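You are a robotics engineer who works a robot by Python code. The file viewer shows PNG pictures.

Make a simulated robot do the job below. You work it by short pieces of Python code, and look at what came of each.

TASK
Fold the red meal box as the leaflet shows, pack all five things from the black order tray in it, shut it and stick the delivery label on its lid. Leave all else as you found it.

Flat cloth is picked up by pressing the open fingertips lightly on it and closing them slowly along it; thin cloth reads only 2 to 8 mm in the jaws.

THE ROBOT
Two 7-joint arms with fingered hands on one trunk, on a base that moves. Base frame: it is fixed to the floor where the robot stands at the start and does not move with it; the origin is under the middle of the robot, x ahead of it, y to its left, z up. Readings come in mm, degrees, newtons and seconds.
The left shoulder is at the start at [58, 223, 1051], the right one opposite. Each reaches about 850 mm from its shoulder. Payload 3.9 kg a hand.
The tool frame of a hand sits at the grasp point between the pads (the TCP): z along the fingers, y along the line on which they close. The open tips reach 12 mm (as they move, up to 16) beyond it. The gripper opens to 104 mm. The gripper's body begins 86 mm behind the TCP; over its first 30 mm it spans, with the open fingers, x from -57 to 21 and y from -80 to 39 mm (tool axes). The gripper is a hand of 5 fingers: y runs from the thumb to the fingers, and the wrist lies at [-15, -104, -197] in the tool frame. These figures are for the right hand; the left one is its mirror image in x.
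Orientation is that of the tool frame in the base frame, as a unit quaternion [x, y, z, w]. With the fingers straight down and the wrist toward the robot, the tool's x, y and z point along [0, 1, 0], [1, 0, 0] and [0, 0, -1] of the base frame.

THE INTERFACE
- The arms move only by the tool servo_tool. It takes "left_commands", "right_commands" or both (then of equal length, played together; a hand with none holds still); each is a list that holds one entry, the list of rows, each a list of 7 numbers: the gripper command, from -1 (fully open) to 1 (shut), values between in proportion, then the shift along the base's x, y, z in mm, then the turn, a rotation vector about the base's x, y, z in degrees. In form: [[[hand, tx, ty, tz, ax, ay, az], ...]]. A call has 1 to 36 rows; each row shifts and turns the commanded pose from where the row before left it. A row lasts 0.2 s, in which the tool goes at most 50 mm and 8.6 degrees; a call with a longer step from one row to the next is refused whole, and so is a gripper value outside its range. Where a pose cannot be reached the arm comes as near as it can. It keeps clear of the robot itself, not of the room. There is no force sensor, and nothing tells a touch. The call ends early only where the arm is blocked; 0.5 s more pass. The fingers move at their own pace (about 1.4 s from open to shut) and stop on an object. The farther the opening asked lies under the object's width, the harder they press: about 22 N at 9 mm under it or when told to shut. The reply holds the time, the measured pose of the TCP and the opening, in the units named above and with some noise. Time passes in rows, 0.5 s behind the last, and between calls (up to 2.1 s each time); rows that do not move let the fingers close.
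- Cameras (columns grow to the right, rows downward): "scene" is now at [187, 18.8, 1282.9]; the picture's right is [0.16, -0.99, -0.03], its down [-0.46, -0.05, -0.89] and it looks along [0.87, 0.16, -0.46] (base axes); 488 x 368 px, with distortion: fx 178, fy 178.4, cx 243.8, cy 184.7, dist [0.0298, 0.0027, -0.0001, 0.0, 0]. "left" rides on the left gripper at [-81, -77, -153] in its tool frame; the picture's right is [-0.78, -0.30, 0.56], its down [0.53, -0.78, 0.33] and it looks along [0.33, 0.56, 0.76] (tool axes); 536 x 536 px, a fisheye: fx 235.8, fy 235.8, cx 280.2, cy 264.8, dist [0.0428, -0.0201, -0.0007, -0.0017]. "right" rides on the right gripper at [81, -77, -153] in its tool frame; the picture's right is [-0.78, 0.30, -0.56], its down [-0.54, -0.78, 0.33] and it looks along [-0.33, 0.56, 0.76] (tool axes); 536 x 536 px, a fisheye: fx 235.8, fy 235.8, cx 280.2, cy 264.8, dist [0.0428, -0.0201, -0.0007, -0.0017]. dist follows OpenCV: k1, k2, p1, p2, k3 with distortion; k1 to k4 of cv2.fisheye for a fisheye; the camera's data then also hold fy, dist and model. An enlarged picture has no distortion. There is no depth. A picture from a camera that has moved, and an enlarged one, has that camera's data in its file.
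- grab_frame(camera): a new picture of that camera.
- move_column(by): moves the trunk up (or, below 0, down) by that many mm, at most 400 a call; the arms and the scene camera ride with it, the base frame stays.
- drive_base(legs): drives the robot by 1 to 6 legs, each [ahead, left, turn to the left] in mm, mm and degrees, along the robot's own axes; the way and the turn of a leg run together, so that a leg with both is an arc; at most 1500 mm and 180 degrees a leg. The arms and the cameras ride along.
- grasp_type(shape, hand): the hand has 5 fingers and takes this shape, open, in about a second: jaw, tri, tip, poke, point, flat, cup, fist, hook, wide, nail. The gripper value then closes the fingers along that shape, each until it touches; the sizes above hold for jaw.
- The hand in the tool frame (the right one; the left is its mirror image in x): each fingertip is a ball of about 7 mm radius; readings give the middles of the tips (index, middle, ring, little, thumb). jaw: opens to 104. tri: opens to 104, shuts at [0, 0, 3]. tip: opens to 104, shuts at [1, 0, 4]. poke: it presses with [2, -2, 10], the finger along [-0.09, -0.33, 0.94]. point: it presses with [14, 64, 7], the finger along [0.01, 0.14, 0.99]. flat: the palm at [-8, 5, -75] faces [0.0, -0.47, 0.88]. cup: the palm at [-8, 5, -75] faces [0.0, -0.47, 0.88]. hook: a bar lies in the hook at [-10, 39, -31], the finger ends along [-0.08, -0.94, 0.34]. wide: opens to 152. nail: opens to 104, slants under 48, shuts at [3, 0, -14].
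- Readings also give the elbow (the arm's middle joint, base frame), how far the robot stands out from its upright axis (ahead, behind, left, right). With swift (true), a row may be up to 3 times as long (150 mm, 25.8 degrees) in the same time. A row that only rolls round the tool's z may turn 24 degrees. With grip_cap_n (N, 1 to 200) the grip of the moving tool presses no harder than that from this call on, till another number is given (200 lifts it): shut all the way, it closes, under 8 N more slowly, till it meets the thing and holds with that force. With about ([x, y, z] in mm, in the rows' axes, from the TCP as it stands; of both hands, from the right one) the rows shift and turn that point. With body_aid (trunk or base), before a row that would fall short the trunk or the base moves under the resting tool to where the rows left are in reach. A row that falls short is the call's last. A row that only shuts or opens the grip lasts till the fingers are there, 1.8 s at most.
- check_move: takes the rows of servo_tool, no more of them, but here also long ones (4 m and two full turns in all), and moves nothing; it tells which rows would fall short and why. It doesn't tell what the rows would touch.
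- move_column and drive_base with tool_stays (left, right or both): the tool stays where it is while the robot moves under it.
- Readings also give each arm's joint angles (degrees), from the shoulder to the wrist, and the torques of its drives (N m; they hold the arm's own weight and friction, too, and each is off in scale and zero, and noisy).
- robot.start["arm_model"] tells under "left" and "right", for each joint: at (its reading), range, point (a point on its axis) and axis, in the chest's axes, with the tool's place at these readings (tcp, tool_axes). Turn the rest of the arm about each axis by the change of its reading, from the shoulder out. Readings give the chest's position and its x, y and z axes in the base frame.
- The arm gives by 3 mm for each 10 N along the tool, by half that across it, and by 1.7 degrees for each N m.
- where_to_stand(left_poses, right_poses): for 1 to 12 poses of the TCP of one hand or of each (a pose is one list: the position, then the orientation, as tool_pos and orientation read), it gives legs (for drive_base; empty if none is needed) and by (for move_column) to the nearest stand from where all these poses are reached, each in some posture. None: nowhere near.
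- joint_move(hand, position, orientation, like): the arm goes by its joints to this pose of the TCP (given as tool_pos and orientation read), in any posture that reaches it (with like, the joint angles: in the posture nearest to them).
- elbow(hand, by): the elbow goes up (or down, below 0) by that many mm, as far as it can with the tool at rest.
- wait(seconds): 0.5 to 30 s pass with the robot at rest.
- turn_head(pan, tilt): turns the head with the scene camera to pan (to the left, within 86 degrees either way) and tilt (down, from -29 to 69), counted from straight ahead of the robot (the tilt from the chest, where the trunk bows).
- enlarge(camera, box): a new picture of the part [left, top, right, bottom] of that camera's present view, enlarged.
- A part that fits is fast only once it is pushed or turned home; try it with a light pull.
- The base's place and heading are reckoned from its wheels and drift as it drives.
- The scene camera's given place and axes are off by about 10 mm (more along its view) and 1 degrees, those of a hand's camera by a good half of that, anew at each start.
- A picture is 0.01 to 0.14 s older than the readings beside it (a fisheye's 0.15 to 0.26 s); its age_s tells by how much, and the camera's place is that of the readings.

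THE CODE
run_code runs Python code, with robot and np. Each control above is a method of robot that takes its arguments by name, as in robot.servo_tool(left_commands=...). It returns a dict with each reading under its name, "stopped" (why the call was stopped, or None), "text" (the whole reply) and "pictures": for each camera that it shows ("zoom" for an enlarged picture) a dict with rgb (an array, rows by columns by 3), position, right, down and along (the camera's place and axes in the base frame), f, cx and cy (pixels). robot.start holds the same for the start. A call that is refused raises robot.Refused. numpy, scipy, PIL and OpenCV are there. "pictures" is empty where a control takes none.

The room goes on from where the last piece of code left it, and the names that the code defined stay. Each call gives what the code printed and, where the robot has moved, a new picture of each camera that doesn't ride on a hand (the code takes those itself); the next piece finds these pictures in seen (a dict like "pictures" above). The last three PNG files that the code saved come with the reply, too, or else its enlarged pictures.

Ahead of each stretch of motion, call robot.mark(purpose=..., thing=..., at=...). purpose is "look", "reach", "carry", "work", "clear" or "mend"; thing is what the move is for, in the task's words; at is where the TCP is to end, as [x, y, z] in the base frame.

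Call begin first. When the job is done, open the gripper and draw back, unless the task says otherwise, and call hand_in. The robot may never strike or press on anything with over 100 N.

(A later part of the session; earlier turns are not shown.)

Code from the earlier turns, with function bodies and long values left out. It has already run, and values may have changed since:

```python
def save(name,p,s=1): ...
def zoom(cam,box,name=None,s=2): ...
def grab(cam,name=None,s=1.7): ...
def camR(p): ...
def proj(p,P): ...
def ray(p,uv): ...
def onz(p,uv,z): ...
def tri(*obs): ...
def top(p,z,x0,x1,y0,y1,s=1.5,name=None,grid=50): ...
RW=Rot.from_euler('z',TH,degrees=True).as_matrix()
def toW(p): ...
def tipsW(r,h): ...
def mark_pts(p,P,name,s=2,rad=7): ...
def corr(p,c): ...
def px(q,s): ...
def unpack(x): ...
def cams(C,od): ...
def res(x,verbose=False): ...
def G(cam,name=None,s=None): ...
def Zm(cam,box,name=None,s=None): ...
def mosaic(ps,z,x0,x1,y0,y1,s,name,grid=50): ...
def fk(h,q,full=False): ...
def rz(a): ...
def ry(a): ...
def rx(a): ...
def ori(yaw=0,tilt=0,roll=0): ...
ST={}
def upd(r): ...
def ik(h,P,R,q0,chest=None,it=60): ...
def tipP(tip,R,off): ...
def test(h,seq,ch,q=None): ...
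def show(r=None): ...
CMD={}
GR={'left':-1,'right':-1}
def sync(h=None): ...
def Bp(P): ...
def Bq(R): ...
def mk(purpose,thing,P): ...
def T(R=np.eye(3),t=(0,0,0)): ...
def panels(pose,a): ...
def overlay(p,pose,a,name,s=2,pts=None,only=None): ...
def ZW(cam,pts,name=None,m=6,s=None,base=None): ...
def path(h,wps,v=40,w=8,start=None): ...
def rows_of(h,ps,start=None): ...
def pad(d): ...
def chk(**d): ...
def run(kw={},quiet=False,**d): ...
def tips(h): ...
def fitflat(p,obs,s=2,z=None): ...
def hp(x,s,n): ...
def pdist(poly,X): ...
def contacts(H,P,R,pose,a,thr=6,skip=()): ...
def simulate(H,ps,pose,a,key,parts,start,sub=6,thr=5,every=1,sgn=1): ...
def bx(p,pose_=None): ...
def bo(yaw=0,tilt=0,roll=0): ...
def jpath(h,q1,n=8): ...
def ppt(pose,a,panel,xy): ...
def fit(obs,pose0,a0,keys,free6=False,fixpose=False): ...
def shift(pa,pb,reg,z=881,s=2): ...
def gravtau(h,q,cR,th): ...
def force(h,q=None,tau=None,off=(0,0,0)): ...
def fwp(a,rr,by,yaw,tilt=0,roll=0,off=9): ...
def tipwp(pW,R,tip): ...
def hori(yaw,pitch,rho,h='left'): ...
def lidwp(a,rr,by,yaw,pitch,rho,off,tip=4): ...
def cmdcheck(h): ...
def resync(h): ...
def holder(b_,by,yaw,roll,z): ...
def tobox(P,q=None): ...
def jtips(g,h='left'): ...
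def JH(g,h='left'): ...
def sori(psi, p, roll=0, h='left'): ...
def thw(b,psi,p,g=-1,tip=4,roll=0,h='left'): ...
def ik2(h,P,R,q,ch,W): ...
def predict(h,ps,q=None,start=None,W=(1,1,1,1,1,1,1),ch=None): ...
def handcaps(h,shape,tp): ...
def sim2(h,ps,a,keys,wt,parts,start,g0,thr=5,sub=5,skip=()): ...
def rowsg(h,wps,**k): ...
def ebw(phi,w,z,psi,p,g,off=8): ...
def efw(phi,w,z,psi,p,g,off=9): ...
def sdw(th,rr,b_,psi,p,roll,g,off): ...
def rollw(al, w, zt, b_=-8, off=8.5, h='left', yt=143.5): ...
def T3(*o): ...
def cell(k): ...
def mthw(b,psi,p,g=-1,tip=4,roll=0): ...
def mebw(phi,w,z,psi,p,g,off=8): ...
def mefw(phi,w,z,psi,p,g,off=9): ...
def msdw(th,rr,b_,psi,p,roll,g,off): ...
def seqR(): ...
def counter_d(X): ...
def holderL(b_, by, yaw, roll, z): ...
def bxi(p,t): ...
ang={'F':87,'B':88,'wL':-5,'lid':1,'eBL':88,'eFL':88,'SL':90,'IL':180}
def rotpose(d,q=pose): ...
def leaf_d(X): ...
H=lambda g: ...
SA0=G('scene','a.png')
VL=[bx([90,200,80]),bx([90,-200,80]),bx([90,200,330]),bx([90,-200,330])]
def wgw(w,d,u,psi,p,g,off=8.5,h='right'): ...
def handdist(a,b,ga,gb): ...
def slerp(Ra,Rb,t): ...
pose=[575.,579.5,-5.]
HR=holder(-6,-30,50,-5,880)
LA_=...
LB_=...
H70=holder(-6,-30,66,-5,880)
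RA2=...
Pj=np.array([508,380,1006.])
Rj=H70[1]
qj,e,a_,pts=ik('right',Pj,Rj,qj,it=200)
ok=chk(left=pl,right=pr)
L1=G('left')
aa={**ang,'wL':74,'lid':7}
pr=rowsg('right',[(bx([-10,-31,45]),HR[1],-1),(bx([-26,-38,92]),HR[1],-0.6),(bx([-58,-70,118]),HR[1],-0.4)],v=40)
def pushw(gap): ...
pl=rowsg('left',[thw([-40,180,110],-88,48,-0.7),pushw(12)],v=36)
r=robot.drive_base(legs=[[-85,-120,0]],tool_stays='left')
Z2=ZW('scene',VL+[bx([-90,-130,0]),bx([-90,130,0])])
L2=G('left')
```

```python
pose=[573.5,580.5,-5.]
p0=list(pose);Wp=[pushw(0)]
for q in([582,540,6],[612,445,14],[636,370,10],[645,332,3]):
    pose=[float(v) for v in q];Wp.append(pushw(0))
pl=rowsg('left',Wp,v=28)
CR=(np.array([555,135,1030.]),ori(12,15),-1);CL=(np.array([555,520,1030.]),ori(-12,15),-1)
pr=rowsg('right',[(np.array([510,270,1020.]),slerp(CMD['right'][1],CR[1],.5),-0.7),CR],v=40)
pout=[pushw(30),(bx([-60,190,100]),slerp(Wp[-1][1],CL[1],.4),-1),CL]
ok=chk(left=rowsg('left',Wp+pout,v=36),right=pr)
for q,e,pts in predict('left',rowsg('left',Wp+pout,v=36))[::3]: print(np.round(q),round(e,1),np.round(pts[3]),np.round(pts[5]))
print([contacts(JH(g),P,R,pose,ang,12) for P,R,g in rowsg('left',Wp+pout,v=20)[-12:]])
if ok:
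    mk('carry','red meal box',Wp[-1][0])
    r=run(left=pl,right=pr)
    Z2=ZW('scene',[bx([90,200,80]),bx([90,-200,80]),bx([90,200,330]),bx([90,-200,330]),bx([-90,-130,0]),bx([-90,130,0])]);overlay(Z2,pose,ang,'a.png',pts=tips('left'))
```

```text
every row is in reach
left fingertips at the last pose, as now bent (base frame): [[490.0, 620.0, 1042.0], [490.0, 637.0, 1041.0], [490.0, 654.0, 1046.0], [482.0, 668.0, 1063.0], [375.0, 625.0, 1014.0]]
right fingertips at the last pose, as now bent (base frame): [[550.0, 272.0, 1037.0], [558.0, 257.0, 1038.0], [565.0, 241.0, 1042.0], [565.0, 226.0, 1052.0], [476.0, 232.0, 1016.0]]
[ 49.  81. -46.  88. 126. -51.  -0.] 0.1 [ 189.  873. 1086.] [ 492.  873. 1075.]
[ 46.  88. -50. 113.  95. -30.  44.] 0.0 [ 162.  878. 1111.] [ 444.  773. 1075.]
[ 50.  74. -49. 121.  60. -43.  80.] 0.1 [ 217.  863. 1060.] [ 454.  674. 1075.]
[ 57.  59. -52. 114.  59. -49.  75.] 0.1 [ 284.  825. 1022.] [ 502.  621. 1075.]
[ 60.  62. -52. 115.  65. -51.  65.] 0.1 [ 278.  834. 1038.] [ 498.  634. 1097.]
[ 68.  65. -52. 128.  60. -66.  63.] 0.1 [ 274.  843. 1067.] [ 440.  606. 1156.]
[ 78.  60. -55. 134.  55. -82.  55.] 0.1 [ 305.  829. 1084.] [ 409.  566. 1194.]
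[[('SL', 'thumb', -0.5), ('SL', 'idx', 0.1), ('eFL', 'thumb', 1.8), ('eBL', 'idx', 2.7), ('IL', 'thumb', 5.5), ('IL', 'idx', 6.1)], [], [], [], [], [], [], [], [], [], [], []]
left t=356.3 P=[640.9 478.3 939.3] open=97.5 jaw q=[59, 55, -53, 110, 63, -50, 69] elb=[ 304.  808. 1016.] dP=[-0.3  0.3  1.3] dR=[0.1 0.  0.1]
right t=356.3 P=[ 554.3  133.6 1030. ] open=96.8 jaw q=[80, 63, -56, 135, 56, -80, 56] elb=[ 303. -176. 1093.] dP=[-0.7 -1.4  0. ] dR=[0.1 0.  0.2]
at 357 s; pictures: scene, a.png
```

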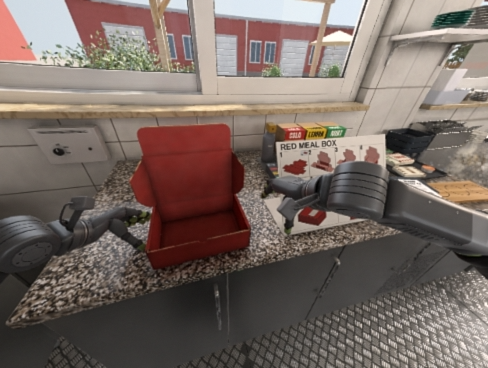

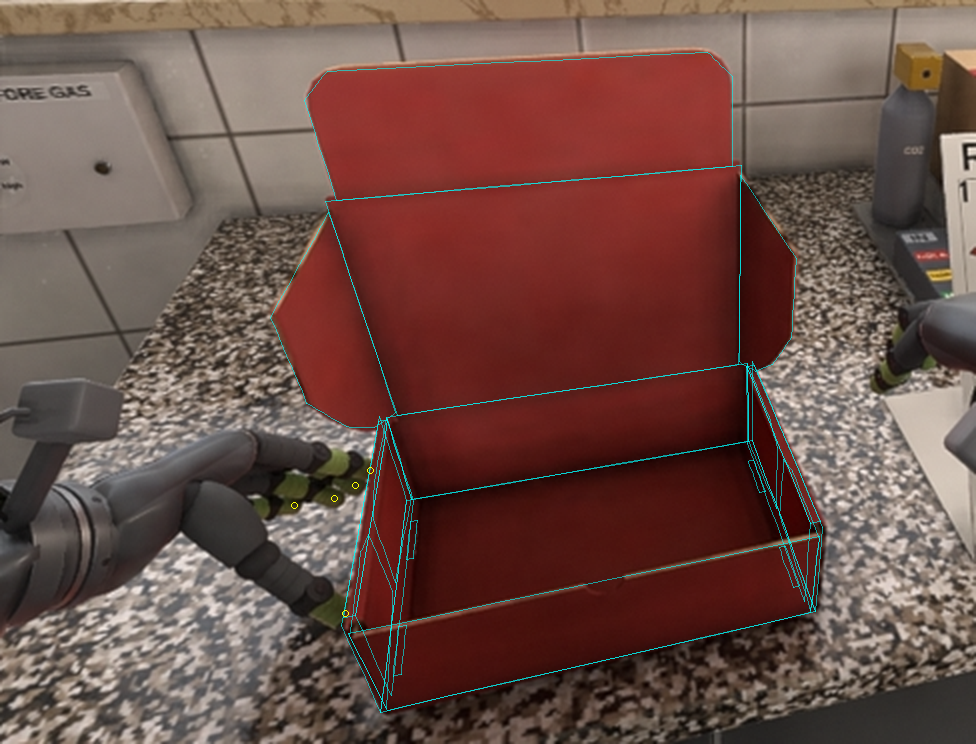

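```python
for q in [(750,582),(790,660),(830,730),(742,520),(700,505),(668,425)]: print(q,np.round(onz(SA0,px(q,2),0)))
print([np.round(onz(SA0,px(q,2),880)) for q in [(808,422),(976,540),(780,400),(700,325)]])
poseB=list(pose)
mk('clear','red meal box',CL[0])
r=run(left=rowsg('left',pout,v=42))
print(r['stands out'])
```

```text
(750, 582) [ -503. -1085.     0.]
(790, 660) [-547. -756.    0.]
(830, 730) [-585. -562.    0.]
(742, 520) [ -575. -1557.     0.]
(700, 505) [ -369. -1579.     0.]
(668, 425) [ -262. -2653.     0.]
[array([-385., -893.,  880.]), array([-477., -374.,  880.]), array([ -362., -1089.,   880.]), array([ -295., -2749.,   880.])]
left t=359.3 P=[ 553.6  520.7 1030.1] open=97.5 jaw q=[77, 61, -54, 135, 55, -81, 56] elb=[ 303.  832. 1085.] dP=[-1.4  0.7  0.1] dR=[ 0.  -0.2 -0.2]
right t=359.3 P=[ 553.9  133.6 1030.2] open=96.8 jaw q=[81, 63, -58, 135, 56, -80, 57] elb=[ 305. -180. 1096.] dP=[-1.1 -1.4  0.2] dR=[0.1 0.  0.2]
[523.0, 397.0, 573.0, 579.0]
at 359 s; pictures: scene
```

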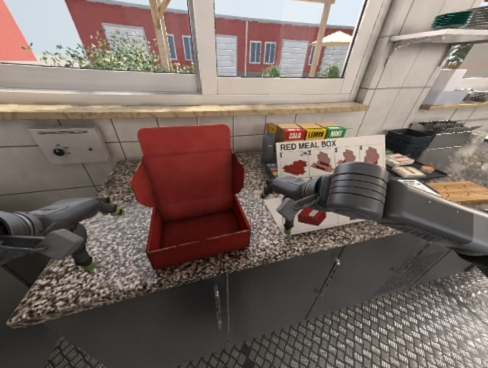

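```python
mk('reach','things on the black order tray',[700,-800,1030])
r=robot.turn_head(pan=-5,tilt=33);upd(r)
r=robot.drive_base(legs=[[0,-1030,0]]);upd(r);print(r['stopped'],r['robot x, y, heading'],ST['chest'][0])
for h in('left','right'): resync(h)
show()
TV=[[770,-640,882],[770,-970,882],[1120,-640,930],[1120,-970,930]]
ST1=G('scene');ZT1=ZW('scene',TV,'a.png',base=ST1);RT1=ZW('right',TV,'b.png');LT1=ZW('left',TV,'c.png')
```

```text
None [257.6, -671.9, 13.7] [ 103.1 -712.6 1127.7]
left t=366.4 P=[ 555.5 -510.2 1031.2] open=97.5 jaw q=[77, 61, -54, 135, 55, -81, 56] elb=[ 296. -202. 1087.] dP=[ 1.  -0.4  1.1] dR=[0. 0. 0.]
right t=366.4 P=[ 562.8 -897.1 1030.3] open=96.7 jaw q=[81, 63, -58, 135, 56, -80, 57] elb=[  319. -1215.  1097.] dP=[ 0.2 -2.4 -0.4] dR=[0. 0. 0.]
at 370 s; pictures: scene, a.png, b.png, c.png
```

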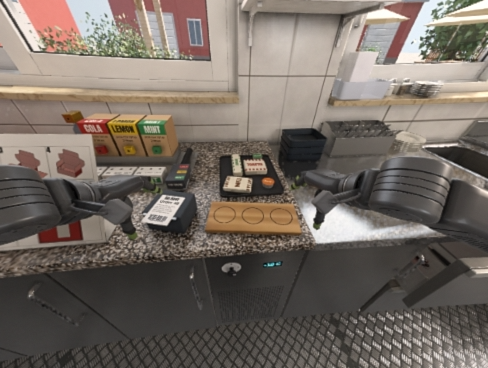

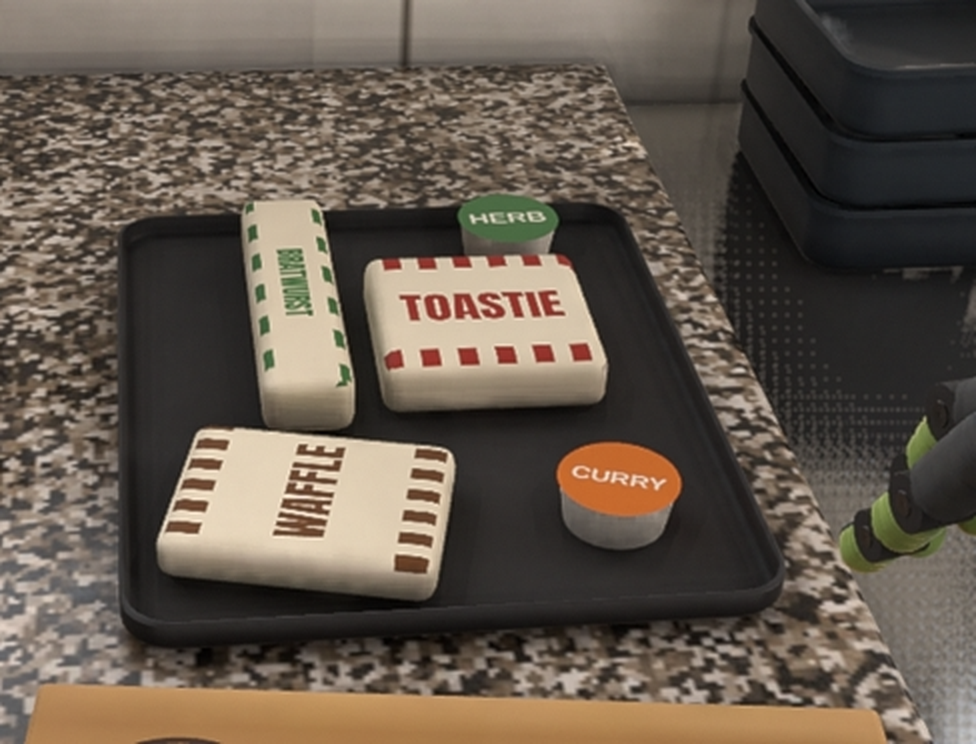

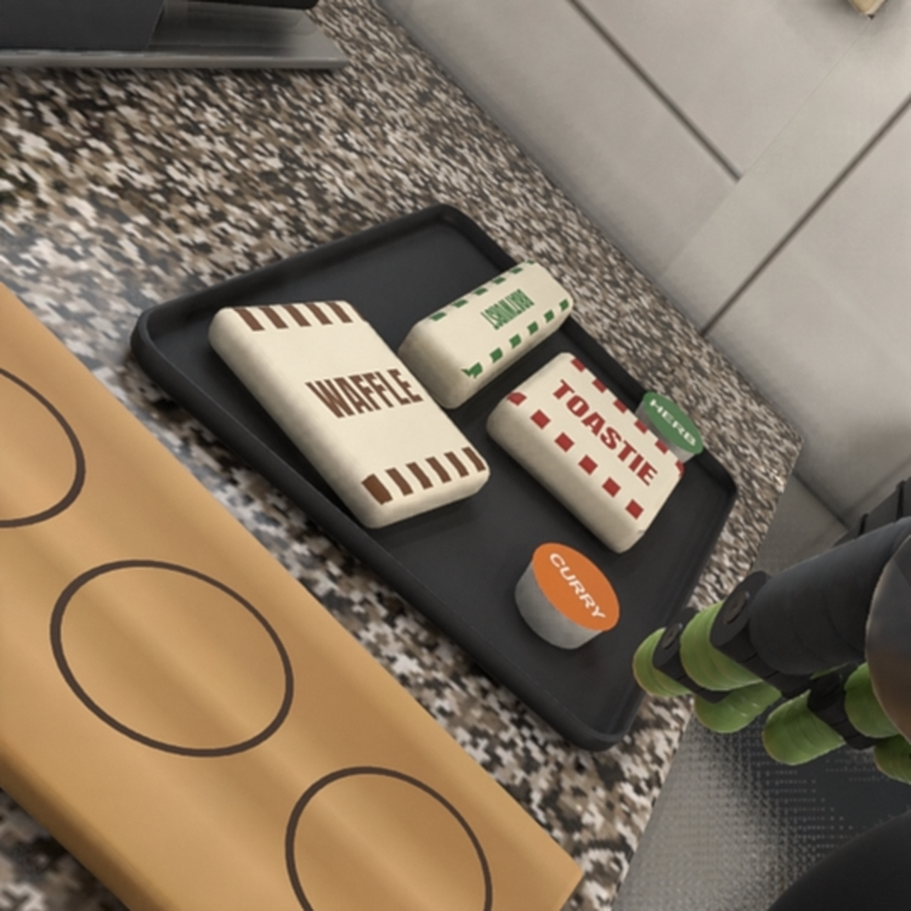

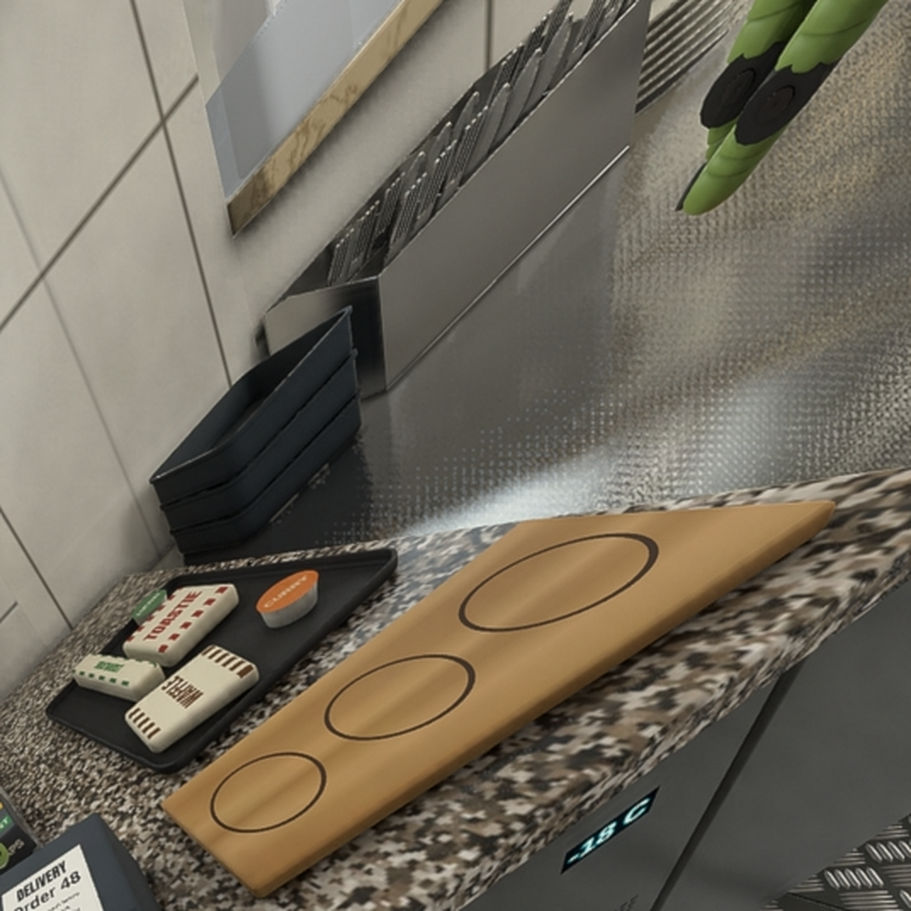

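```python
def TW(*o):
    X,r=tri(*[(p,px(q,s)) for p,s,q in o]);return np.round(X,1),r
for n,a,b,c in [('waf RF',(411,564),(377,489),(246,671)),('waf LF',(184,527),(249,318),(149,731)),('waf RB',(431,455),(474,459),None),('toa 1',(394,359),(514,399),None),('toa 6',(581,352),(635,509),(223,590)),('curry',(619,478),(576,587),(287,592)),('herb',(508,216),(671,422),(149,606)),('brat R',(343,377),(472,371),None),('brat L',(269,359),(437,317),None)]:
    print(n,TW((ZT1,2,a),(RT1,1.7,b)),TW((ZT1,2,a),(RT1,1.7,b),(LT1,1.7,c)) if c else '')
top(ZT1,908,760,1130,-960,-640,s=2.6,name='a.png',grid=20);top(RT1,908,760,1130,-960,-640,s=2.6,name='b.png',grid=20)
```

```text
waf RF (array([ 782.1, -773.1,  903.4]), [0.2, 0.2]) (array([ 781.8, -773.1,  903.1]), [0.3, 0.6, 0.9])
waf LF (array([ 805.5, -686.5,  905.3]), [0.2, 0.2]) (array([ 809.2, -685.4,  904. ]), [1.7, 0.8, 2.4])
waf RB (array([ 852.1, -786.8,  904. ]), [0.2, 0.2]) 
toa 1 (array([ 917.5, -775.6,  908.1]), [0.7, 0.7]) 
toa 6 (array([ 918.3, -858.7,  910.8]), [0.2, 0.2]) (array([ 917.8, -858.8,  910. ]), [0.8, 1.1, 1.9])
curry (array([ 832.4, -861.5,  904.7]), [0.1, 0.1]) (array([ 831.9, -861.5,  904.5]), [0.6, 0.4, 1.0])
herb (array([1051.5, -841.9,  905.4]), [1.0, 1.0]) (array([1054.2, -842.4,  902.4]), [2.2, 1.4, 3.1])
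brat R (array([ 902.9, -752.8,  909.5]), [0.0, 0.0]) 
brat L (array([ 915.8, -721.1,  910.7]), [0.2, 0.2])
at 370 s; pictures: a.png, b.png
```

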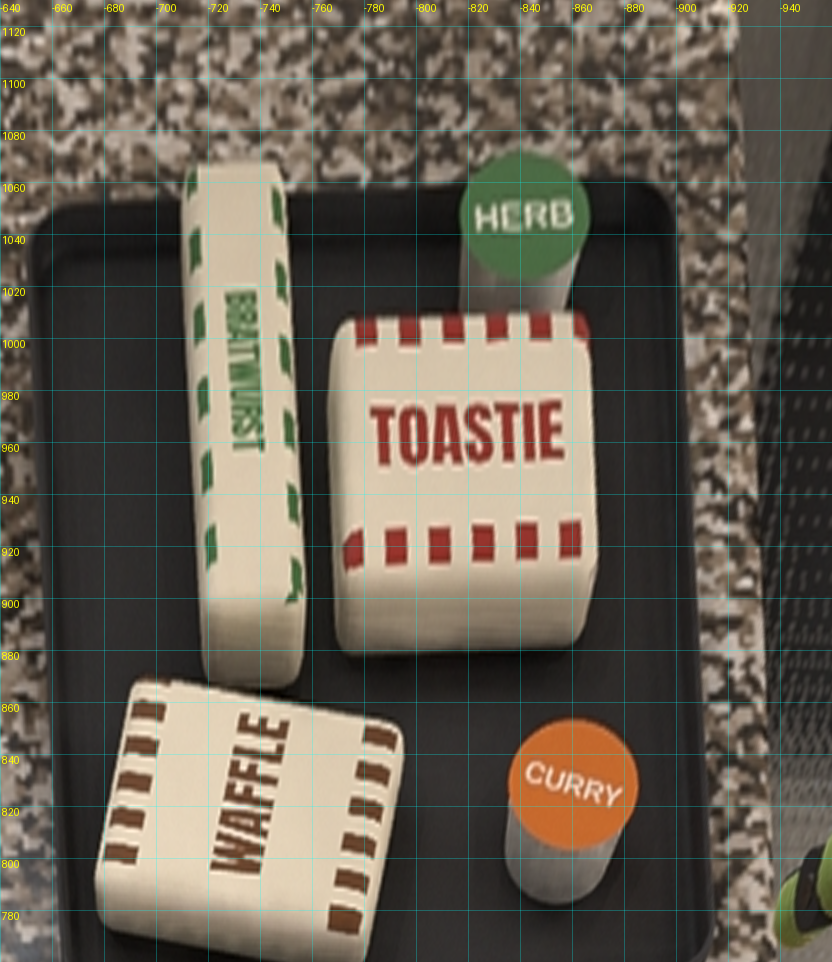

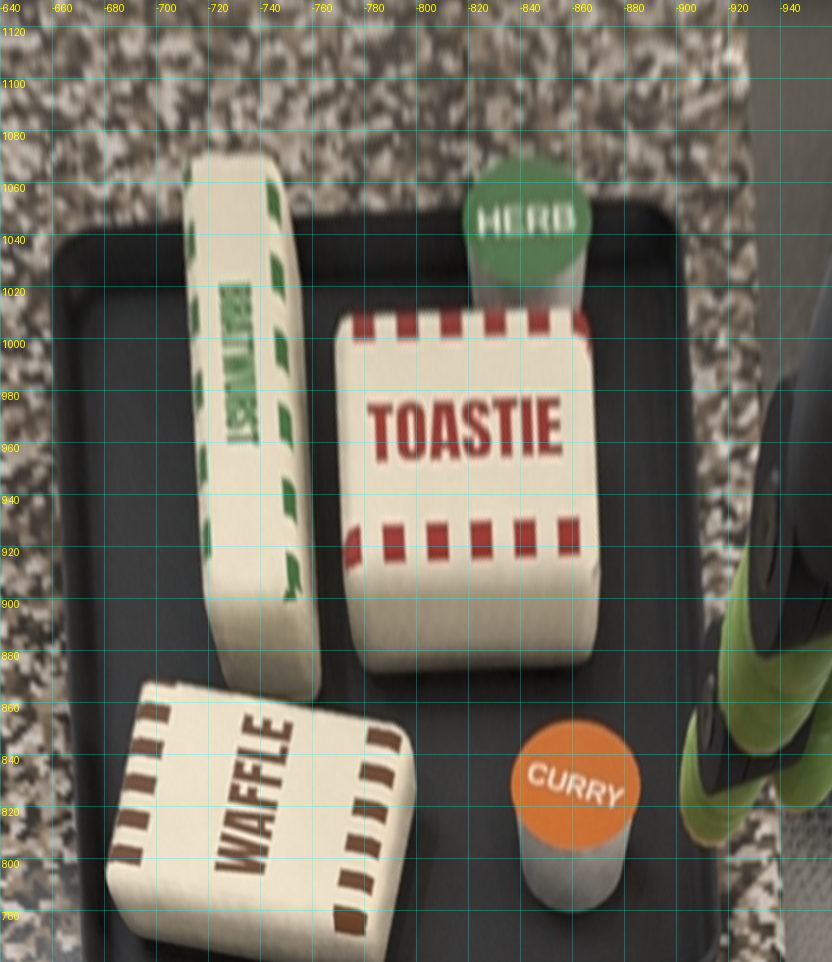

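```python
print('rim FR',TW((ZT1,2,(772,585)),(RT1,1.7,(606,742))),'rim FL',TW((ZT1,2,(132,615)),(RT1,1.7,(141,335))),'rim BL',TW((ZT1,2,(130,224)),(RT1,1.7,(442,207))))
print('waffle bottom FR',TW((ZT1,2,(425,600)),(RT1,1.7,(377,527))),'brat bottom',TW((ZT1,2,(350,428)),(RT1,1.7,(450,407))),'toastie bottom R',TW((ZT1,2,(600,403)),(RT1,1.7,(621,552))))
top(ZT1,894,740,1120,-940,-630,s=2.5,name='a.png',grid=20)
top(ST1,882,300,1300,-1500,-200,s=0.8,name='b.png',grid=100)
save('c.png',ST1,2.4)
def pq(P,R): return Bp(P)+Bq(R)
print(robot.where_to_stand(left_poses=[pq([957,-811,897],ori(2,0))],right_poses=[pq([824,-737,895],ori(79,0))])['text'])
print(robot.where_to_stand(left_poses=[pq([980,-733,897],ori(-88,0))])['text'])
print(ST['r']['trunk travel left (down, up)'])
```

```text
rim FR (array([ 789.7, -918. ,  882.7]), [0.3, 0.3]) rim FL (array([ 773.8, -666.5,  886.5]), [1.1, 1.1]) rim BL (array([1059.2, -652.7,  896.4]), [3.3, 3.3])
waffle bottom FR (array([ 789.6, -780.3,  881.2]), [2.0, 2.0]) brat bottom (array([ 893. , -756. ,  890.6]), [1.0, 1.0]) toastie bottom R (array([ 910. , -868.4,  890.2]), [1.3, 1.3])
legs: [[150.0, -150.0, 0.0]]
by: -200.0
legs: [[150.0, 0.0, 0.0], [0.0, 0.0, -60.0]]
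by: -100.0
[-243.0, 148.0]
at 372 s; pictures: scene, a.png, b.png, c.png
```

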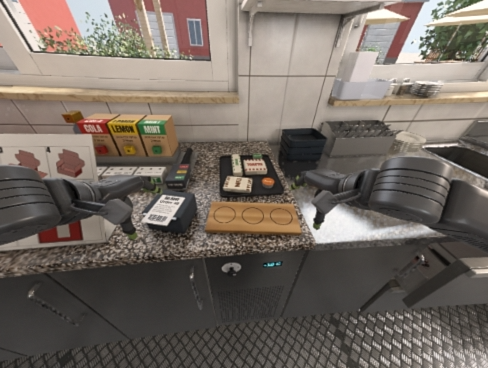

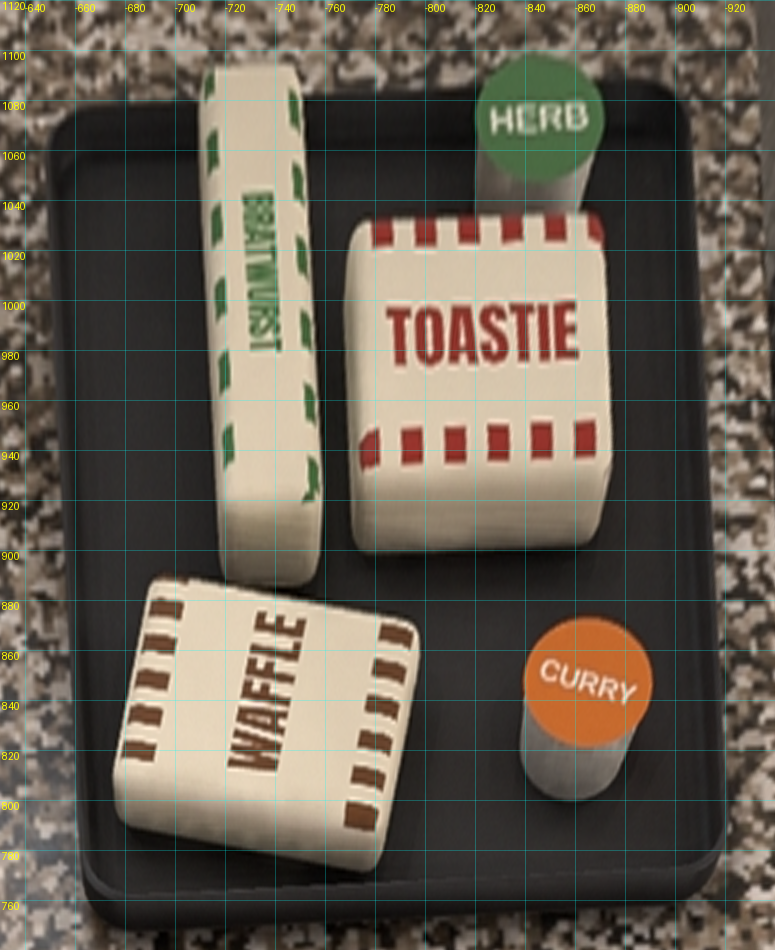

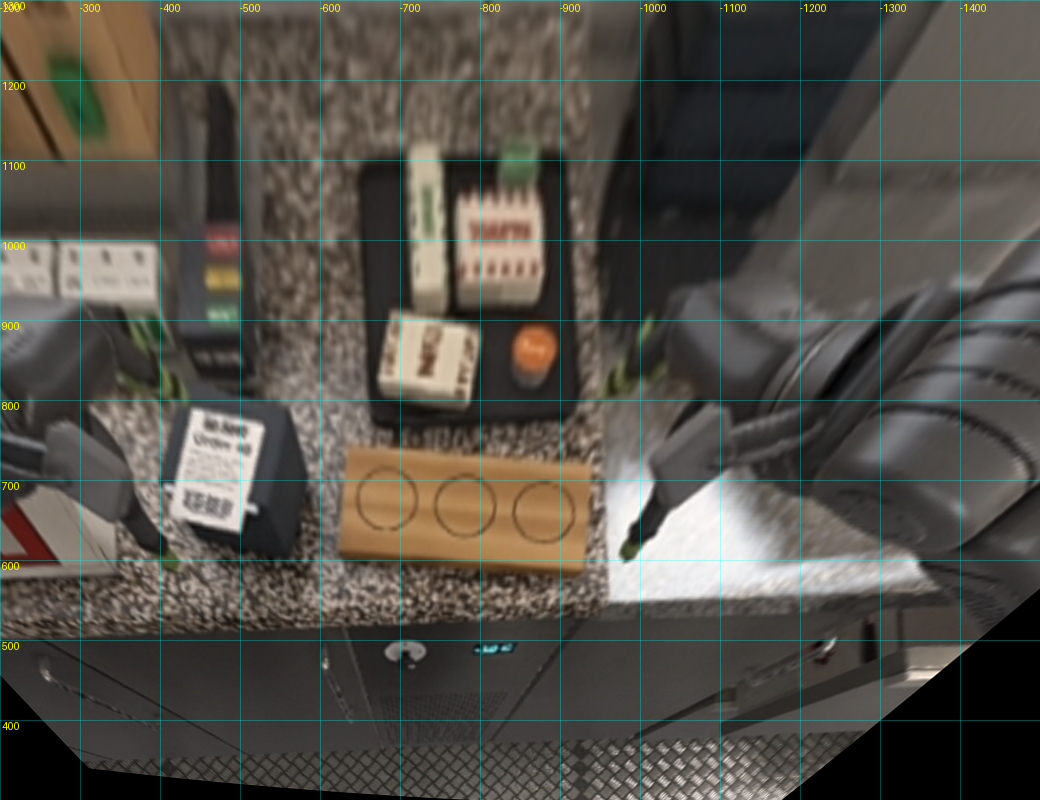

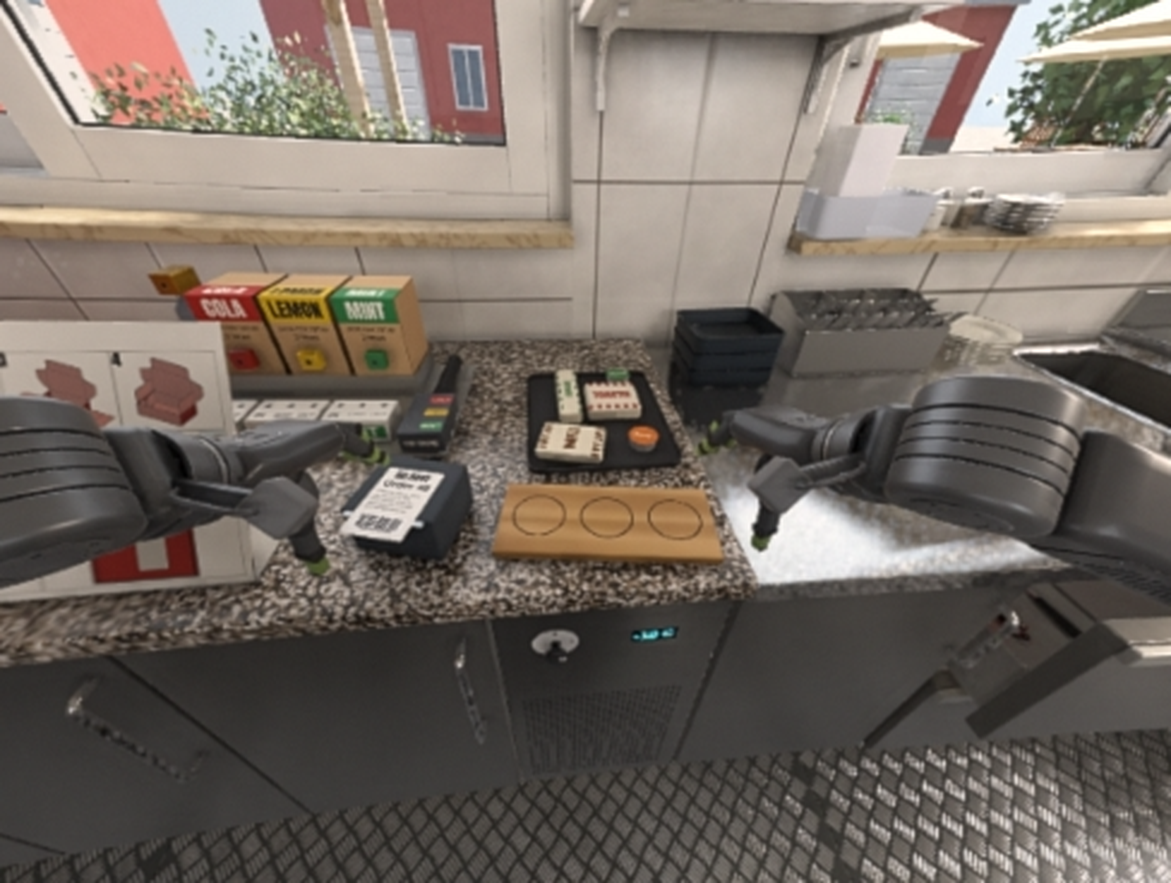

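```python
def baseW():
    x,y,hd=ST['r']['robot x, y, heading'];p=RW.T@np.array([x,y,0]);return np.array([p[0],p[1],hd-12.2])
def leg(tx,ty,th,frm=None):
    b=baseW() if frm is None else frm;d=rz(b[2]).T@np.array([tx-b[0],ty-b[1],0]);return [round(float(d[0]),1),round(float(d[1]),1),round(float(th-b[2]),1)]
def drive(*tg,**k):
    legs=[];b=baseW()
    for t in tg: legs.append(leg(*t,frm=b));b=np.array(t,float)
    r=robot.drive_base(legs=legs,**k);upd(r)
    for h in('left','right'): resync(h)
    print('legs',legs,'->',np.round(baseW(),1),r['stopped']);show();return r
print(baseW())
mk('reach','waffle',[824,-737,895])
r=drive((275,-800,0))
r=robot.grasp_type(shape='wide',hand='left');upd(r);GR['left']=-1;print(r['left_opening'],r['left_fingertips'],r['right_opening'],r['right_fingertips'])
TV=[[770,-660,882],[770,-920,882],[1080,-660,920],[1080,-920,920]]
ST2=G('scene');ZT2=ZW('scene',TV,'a.png',base=ST2);RT2=ZW('right',TV,'b.png');LT2=ZW('left',TV,'c.png')
```

```text
[ 109.8 -711.2    1.5]
legs [[162.8, -93.1, -1.5]] -> [ 271.7 -804.7    0.1] None
left t=374.1 P=[ 723.1 -614.4 1029.4] open=97.5 jaw q=[77, 61, -54, 135, 55, -81, 56] elb=[ 473. -301. 1083.] dP=[ 0.4 -0.2 -0.2] dR=[0. 0. 0.]
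right t=374.1 P=[  721.  -1000.9  1030.4] open=96.7 jaw q=[81, 63, -58, 135, 56, -80, 57] elb=[  466. -1312.  1098.] dP=[ 0.3 -1.9  0. ] dR=[0. 0. 0.]
149.0 [[-6.0, 82.0, -13.1], [10.9, 82.3, -10.5], [26.8, 79.7, -13.9], [43.7, 73.0, -32.0], [-0.8, -83.9, -13.9]] 96.7 [[6.2, 57.1, 3.8], [-10.9, 58.3, 4.0], [-27.8, 58.5, 0.5], [-43.7, 57.0, -19.7], [0.2, -58.2, 2.2]]
at 378 s; pictures: scene, a.png, b.png, c.png
```

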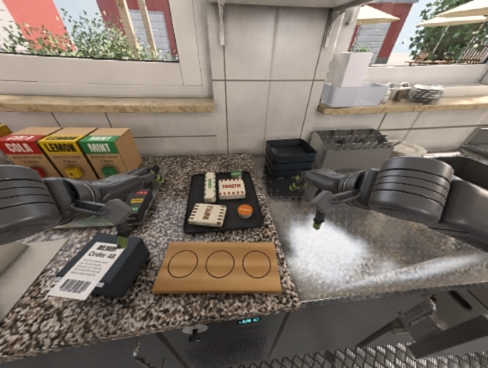

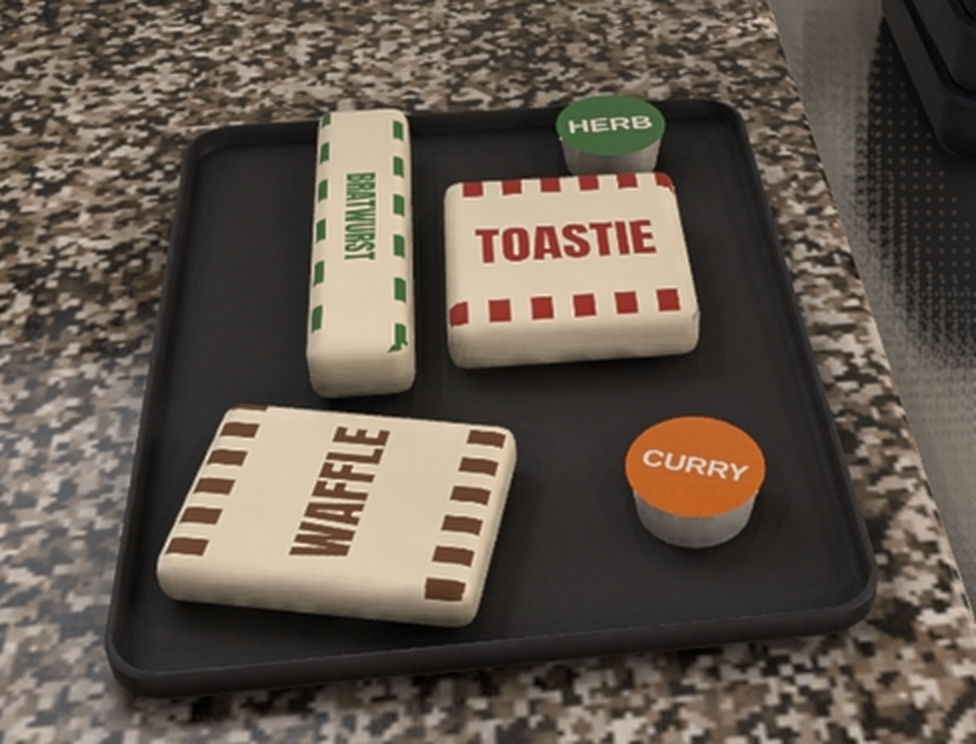

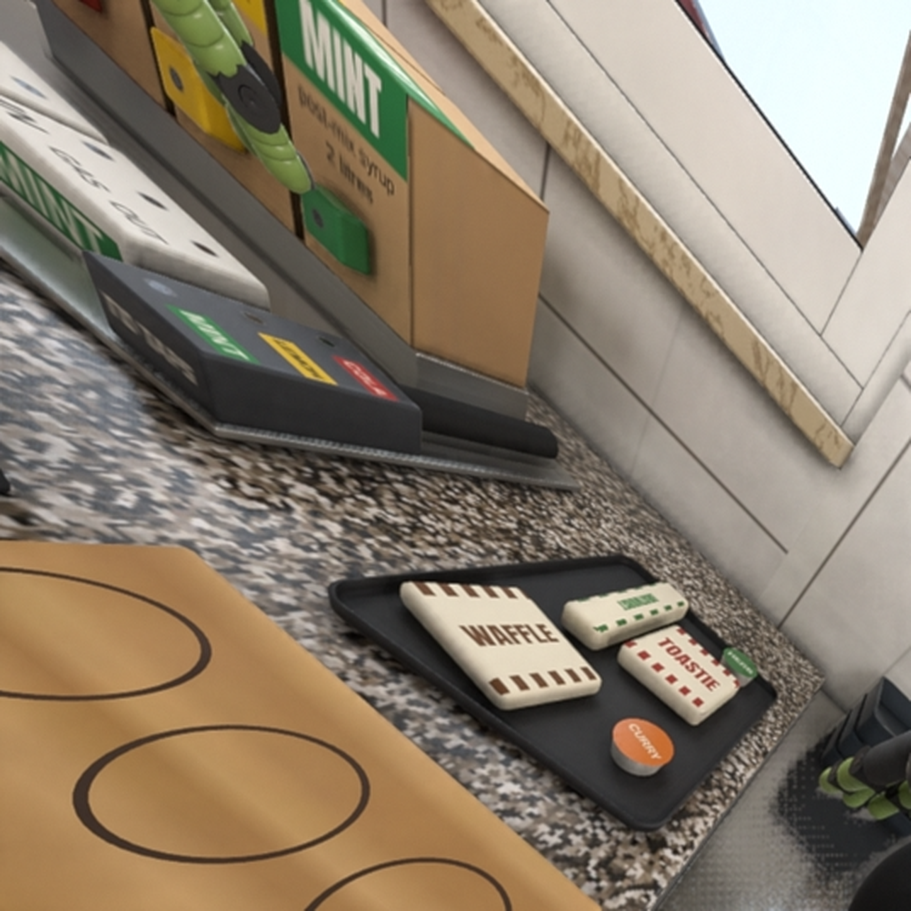

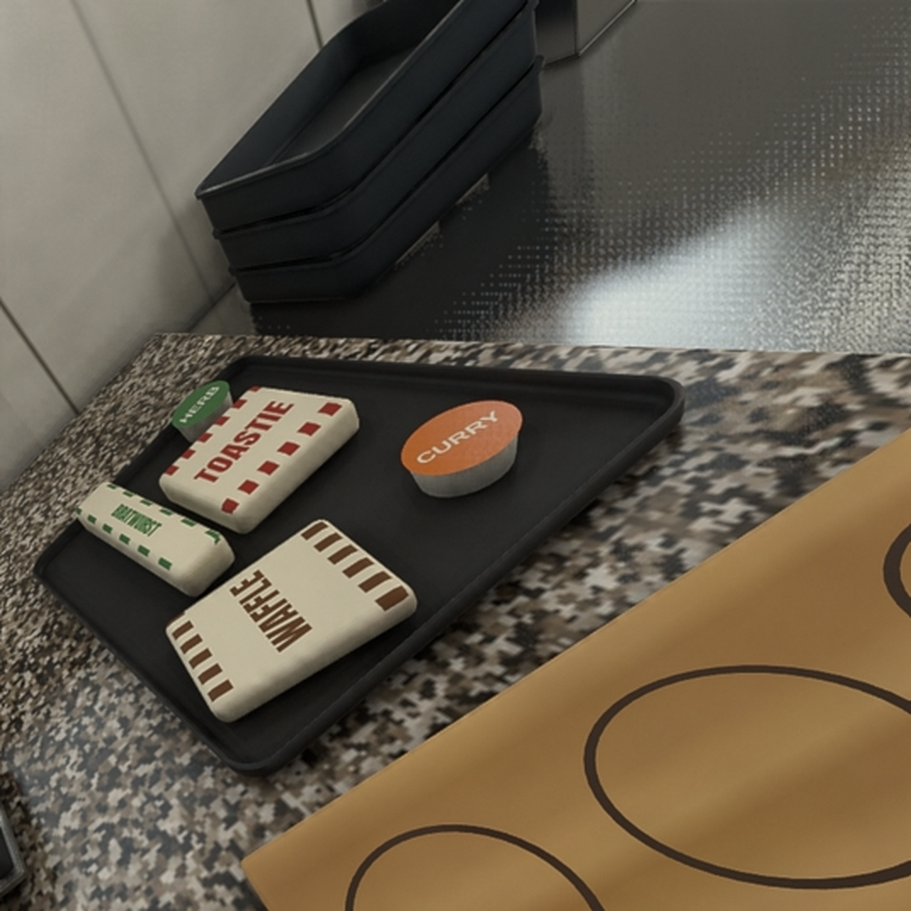

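```python
for n,a,b,c in [('waf RF',(445,589),(500,686),(394,598)),('waf LF',(186,545),(424,589),(219,690)),('waf RB',(486,437),(580,674),(316,528)),('toa 1',(459,314),(626,648),(230,507)),('toa 6',(668,299),(698,704),(331,409)),('curry',(695,466),(642,741),(462,437)),('herb',(610,125),(738,663),(201,405)),('brat R',(398,339),(602,629),(215,537)),('brat L',(316,319),None,(165,565))]:
    o=[(ZT2,2,a)]+([(RT2,1.7,b)] if b else [])+[(LT2,1.7,c)]
    print(n,TW(*o),TW(*o[1:]) if b else '')
top(ZT2,905,760,1100,-920,-640,s=3,name='a.png',grid=20)
top(ZT2,894,740,900,-920,-640,s=3.5,name='b.png',grid=20)
```

```text
waf RF (array([ 784.4, -774.7,  902.6]), [0.5, 0.5, 0.5]) (array([ 784.4, -775. ,  902.7]), [0.5, 0.5])
waf LF (array([ 809.1, -686.5,  903.1]), [0.5, 0.6, 0.4]) (array([ 809. , -686.8,  903. ]), [0.4, 0.4])
waf RB (array([ 847.7, -787.4,  907.4]), [2.0, 3.8, 1.9]) (array([ 847.1, -787.2,  906.7]), [2.9, 2.9])
toa 1 (array([ 917.9, -776.8,  906.2]), [2.3, 3.7, 1.4]) (array([ 916.8, -776.9,  905.6]), [2.5, 2.5])
toa 6 (array([ 922.5, -860.6,  907.8]), [1.3, 1.1, 0.5]) (array([ 922.2, -861.2,  907.5]), [0.5, 0.5])
curry (array([ 831.1, -862.3,  906.7]), [0.4, 0.4, 0.1]) (array([ 831. , -862.4,  906.6]), [0.2, 0.2])
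herb (array([1051.8, -842.9,  904.1]), [1.6, 1.3, 0.3]) (array([1050.5, -842.8,  904. ]), [0.5, 0.5])
brat R (array([ 905.4, -754.4,  908.3]), [0.9, 0.7, 0.8]) (array([ 905.4, -754.9,  908.3]), [0.5, 0.5])
brat L (array([ 917.2, -721.5,  909.7]), [0.4, 0.4])
at 378 s; pictures: a.png, b.png
```

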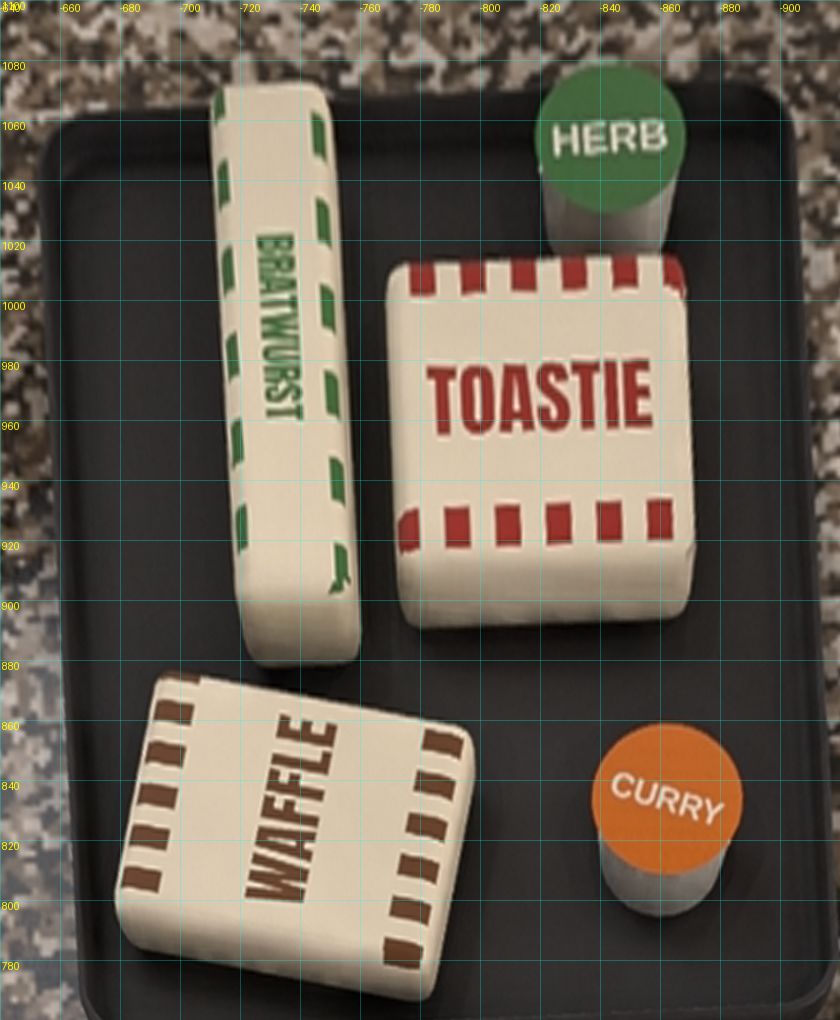

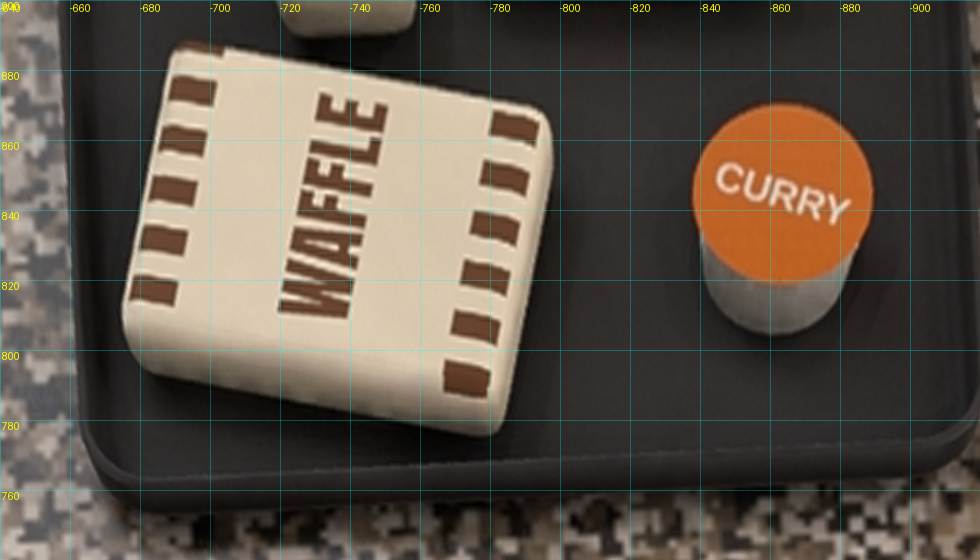

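```python
Rt=ori(2.3,0);Pt=np.array([961.5,-813,945.])
ps=rowsg('left',[(np.array([900,-770,1000.]),slerp(CMD['left'][1],Rt,.8),-0.6),(Pt,Rt,-0.45)],v=46)
for q,e,pts in predict('left',ps)[::2]: print(np.round(q),round(e,1),np.round(pts[3]),np.round(pts[5]))
if chk(left=ps+[(Pt-[0,0,48],Rt,-0.45)]):
    mk('reach','toastie',[961.5,-813,897])
    r=run(left=ps);print(r['left_fingertips'],np.round(tips('left'),1))
    L3=ZW('left',[[900,-760,885],[900,-880,885],[1080,-760,905],[1080,-880,905],[900,-813,945],[1025,-813,945]],'a.png');top(L3,908,880,1090,-900,-720,s=4,name='b.png',grid=20)
```

```text
[ 79.  52. -58. 127.  51. -85.  57.] 0.0 [ 515. -334. 1079.] [ 611. -598. 1193.]
[ 83.  36. -62. 111.  47. -89.  58.] 0.0 [ 574. -400. 1079.] [ 680. -660. 1193.]
[ 86.  22. -66.  90.  45. -88.  56.] 0.0 [ 611. -474. 1088.] [ 750. -722. 1192.]
[ 87.  10. -68.  69.  44. -83.  53.] 0.0 [ 628. -541. 1094.] [ 809. -769. 1175.]
[ 88.  -1. -69.  46.  44. -74.  48.] 0.0 [ 629. -607. 1096.] [ 857. -802. 1142.]
every row is in reach
left fingertips at the last pose, as now bent (base frame): [[1194.0, -576.0, 912.0], [1189.0, -560.0, 911.0], [1185.0, -543.0, 915.0], [1173.0, -529.0, 933.0], [1031.0, -612.0, 912.0]]
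left t=383.5 P=[ 960.8 -814.   943.5] open=108.5 wide q=[87, -1, -68, 48, 42, -76, 48] elb=[ 629. -603. 1091.] dP=[-0.7 -1.  -1.5] dR=[-0.1 -0.1 -0.1]
right t=383.5 P=[  721.  -1000.8  1030.7] open=96.7 jaw q=[81, 63, -58, 135, 56, -80, 57] elb=[  463. -1310.  1102.] dP=[ 0.3 -1.8  0.3] dR=[ 0.1 -0.1  0.1]
[[-5.6, 61.0, 1.0], [11.1, 63.0, 2.5], [27.3, 62.2, -2.3], [43.4, 58.1, -20.1], [-0.1, -63.3, -0.4]] [[1021.9 -817.3  942.6]
 [1023.3 -800.5  941.1]
 [1021.9 -784.4  945.8]
 [1017.2 -768.4  963.6]
 [ 897.5 -816.5  943.8]]
at 384 s; pictures: scene, a.png, b.png
```

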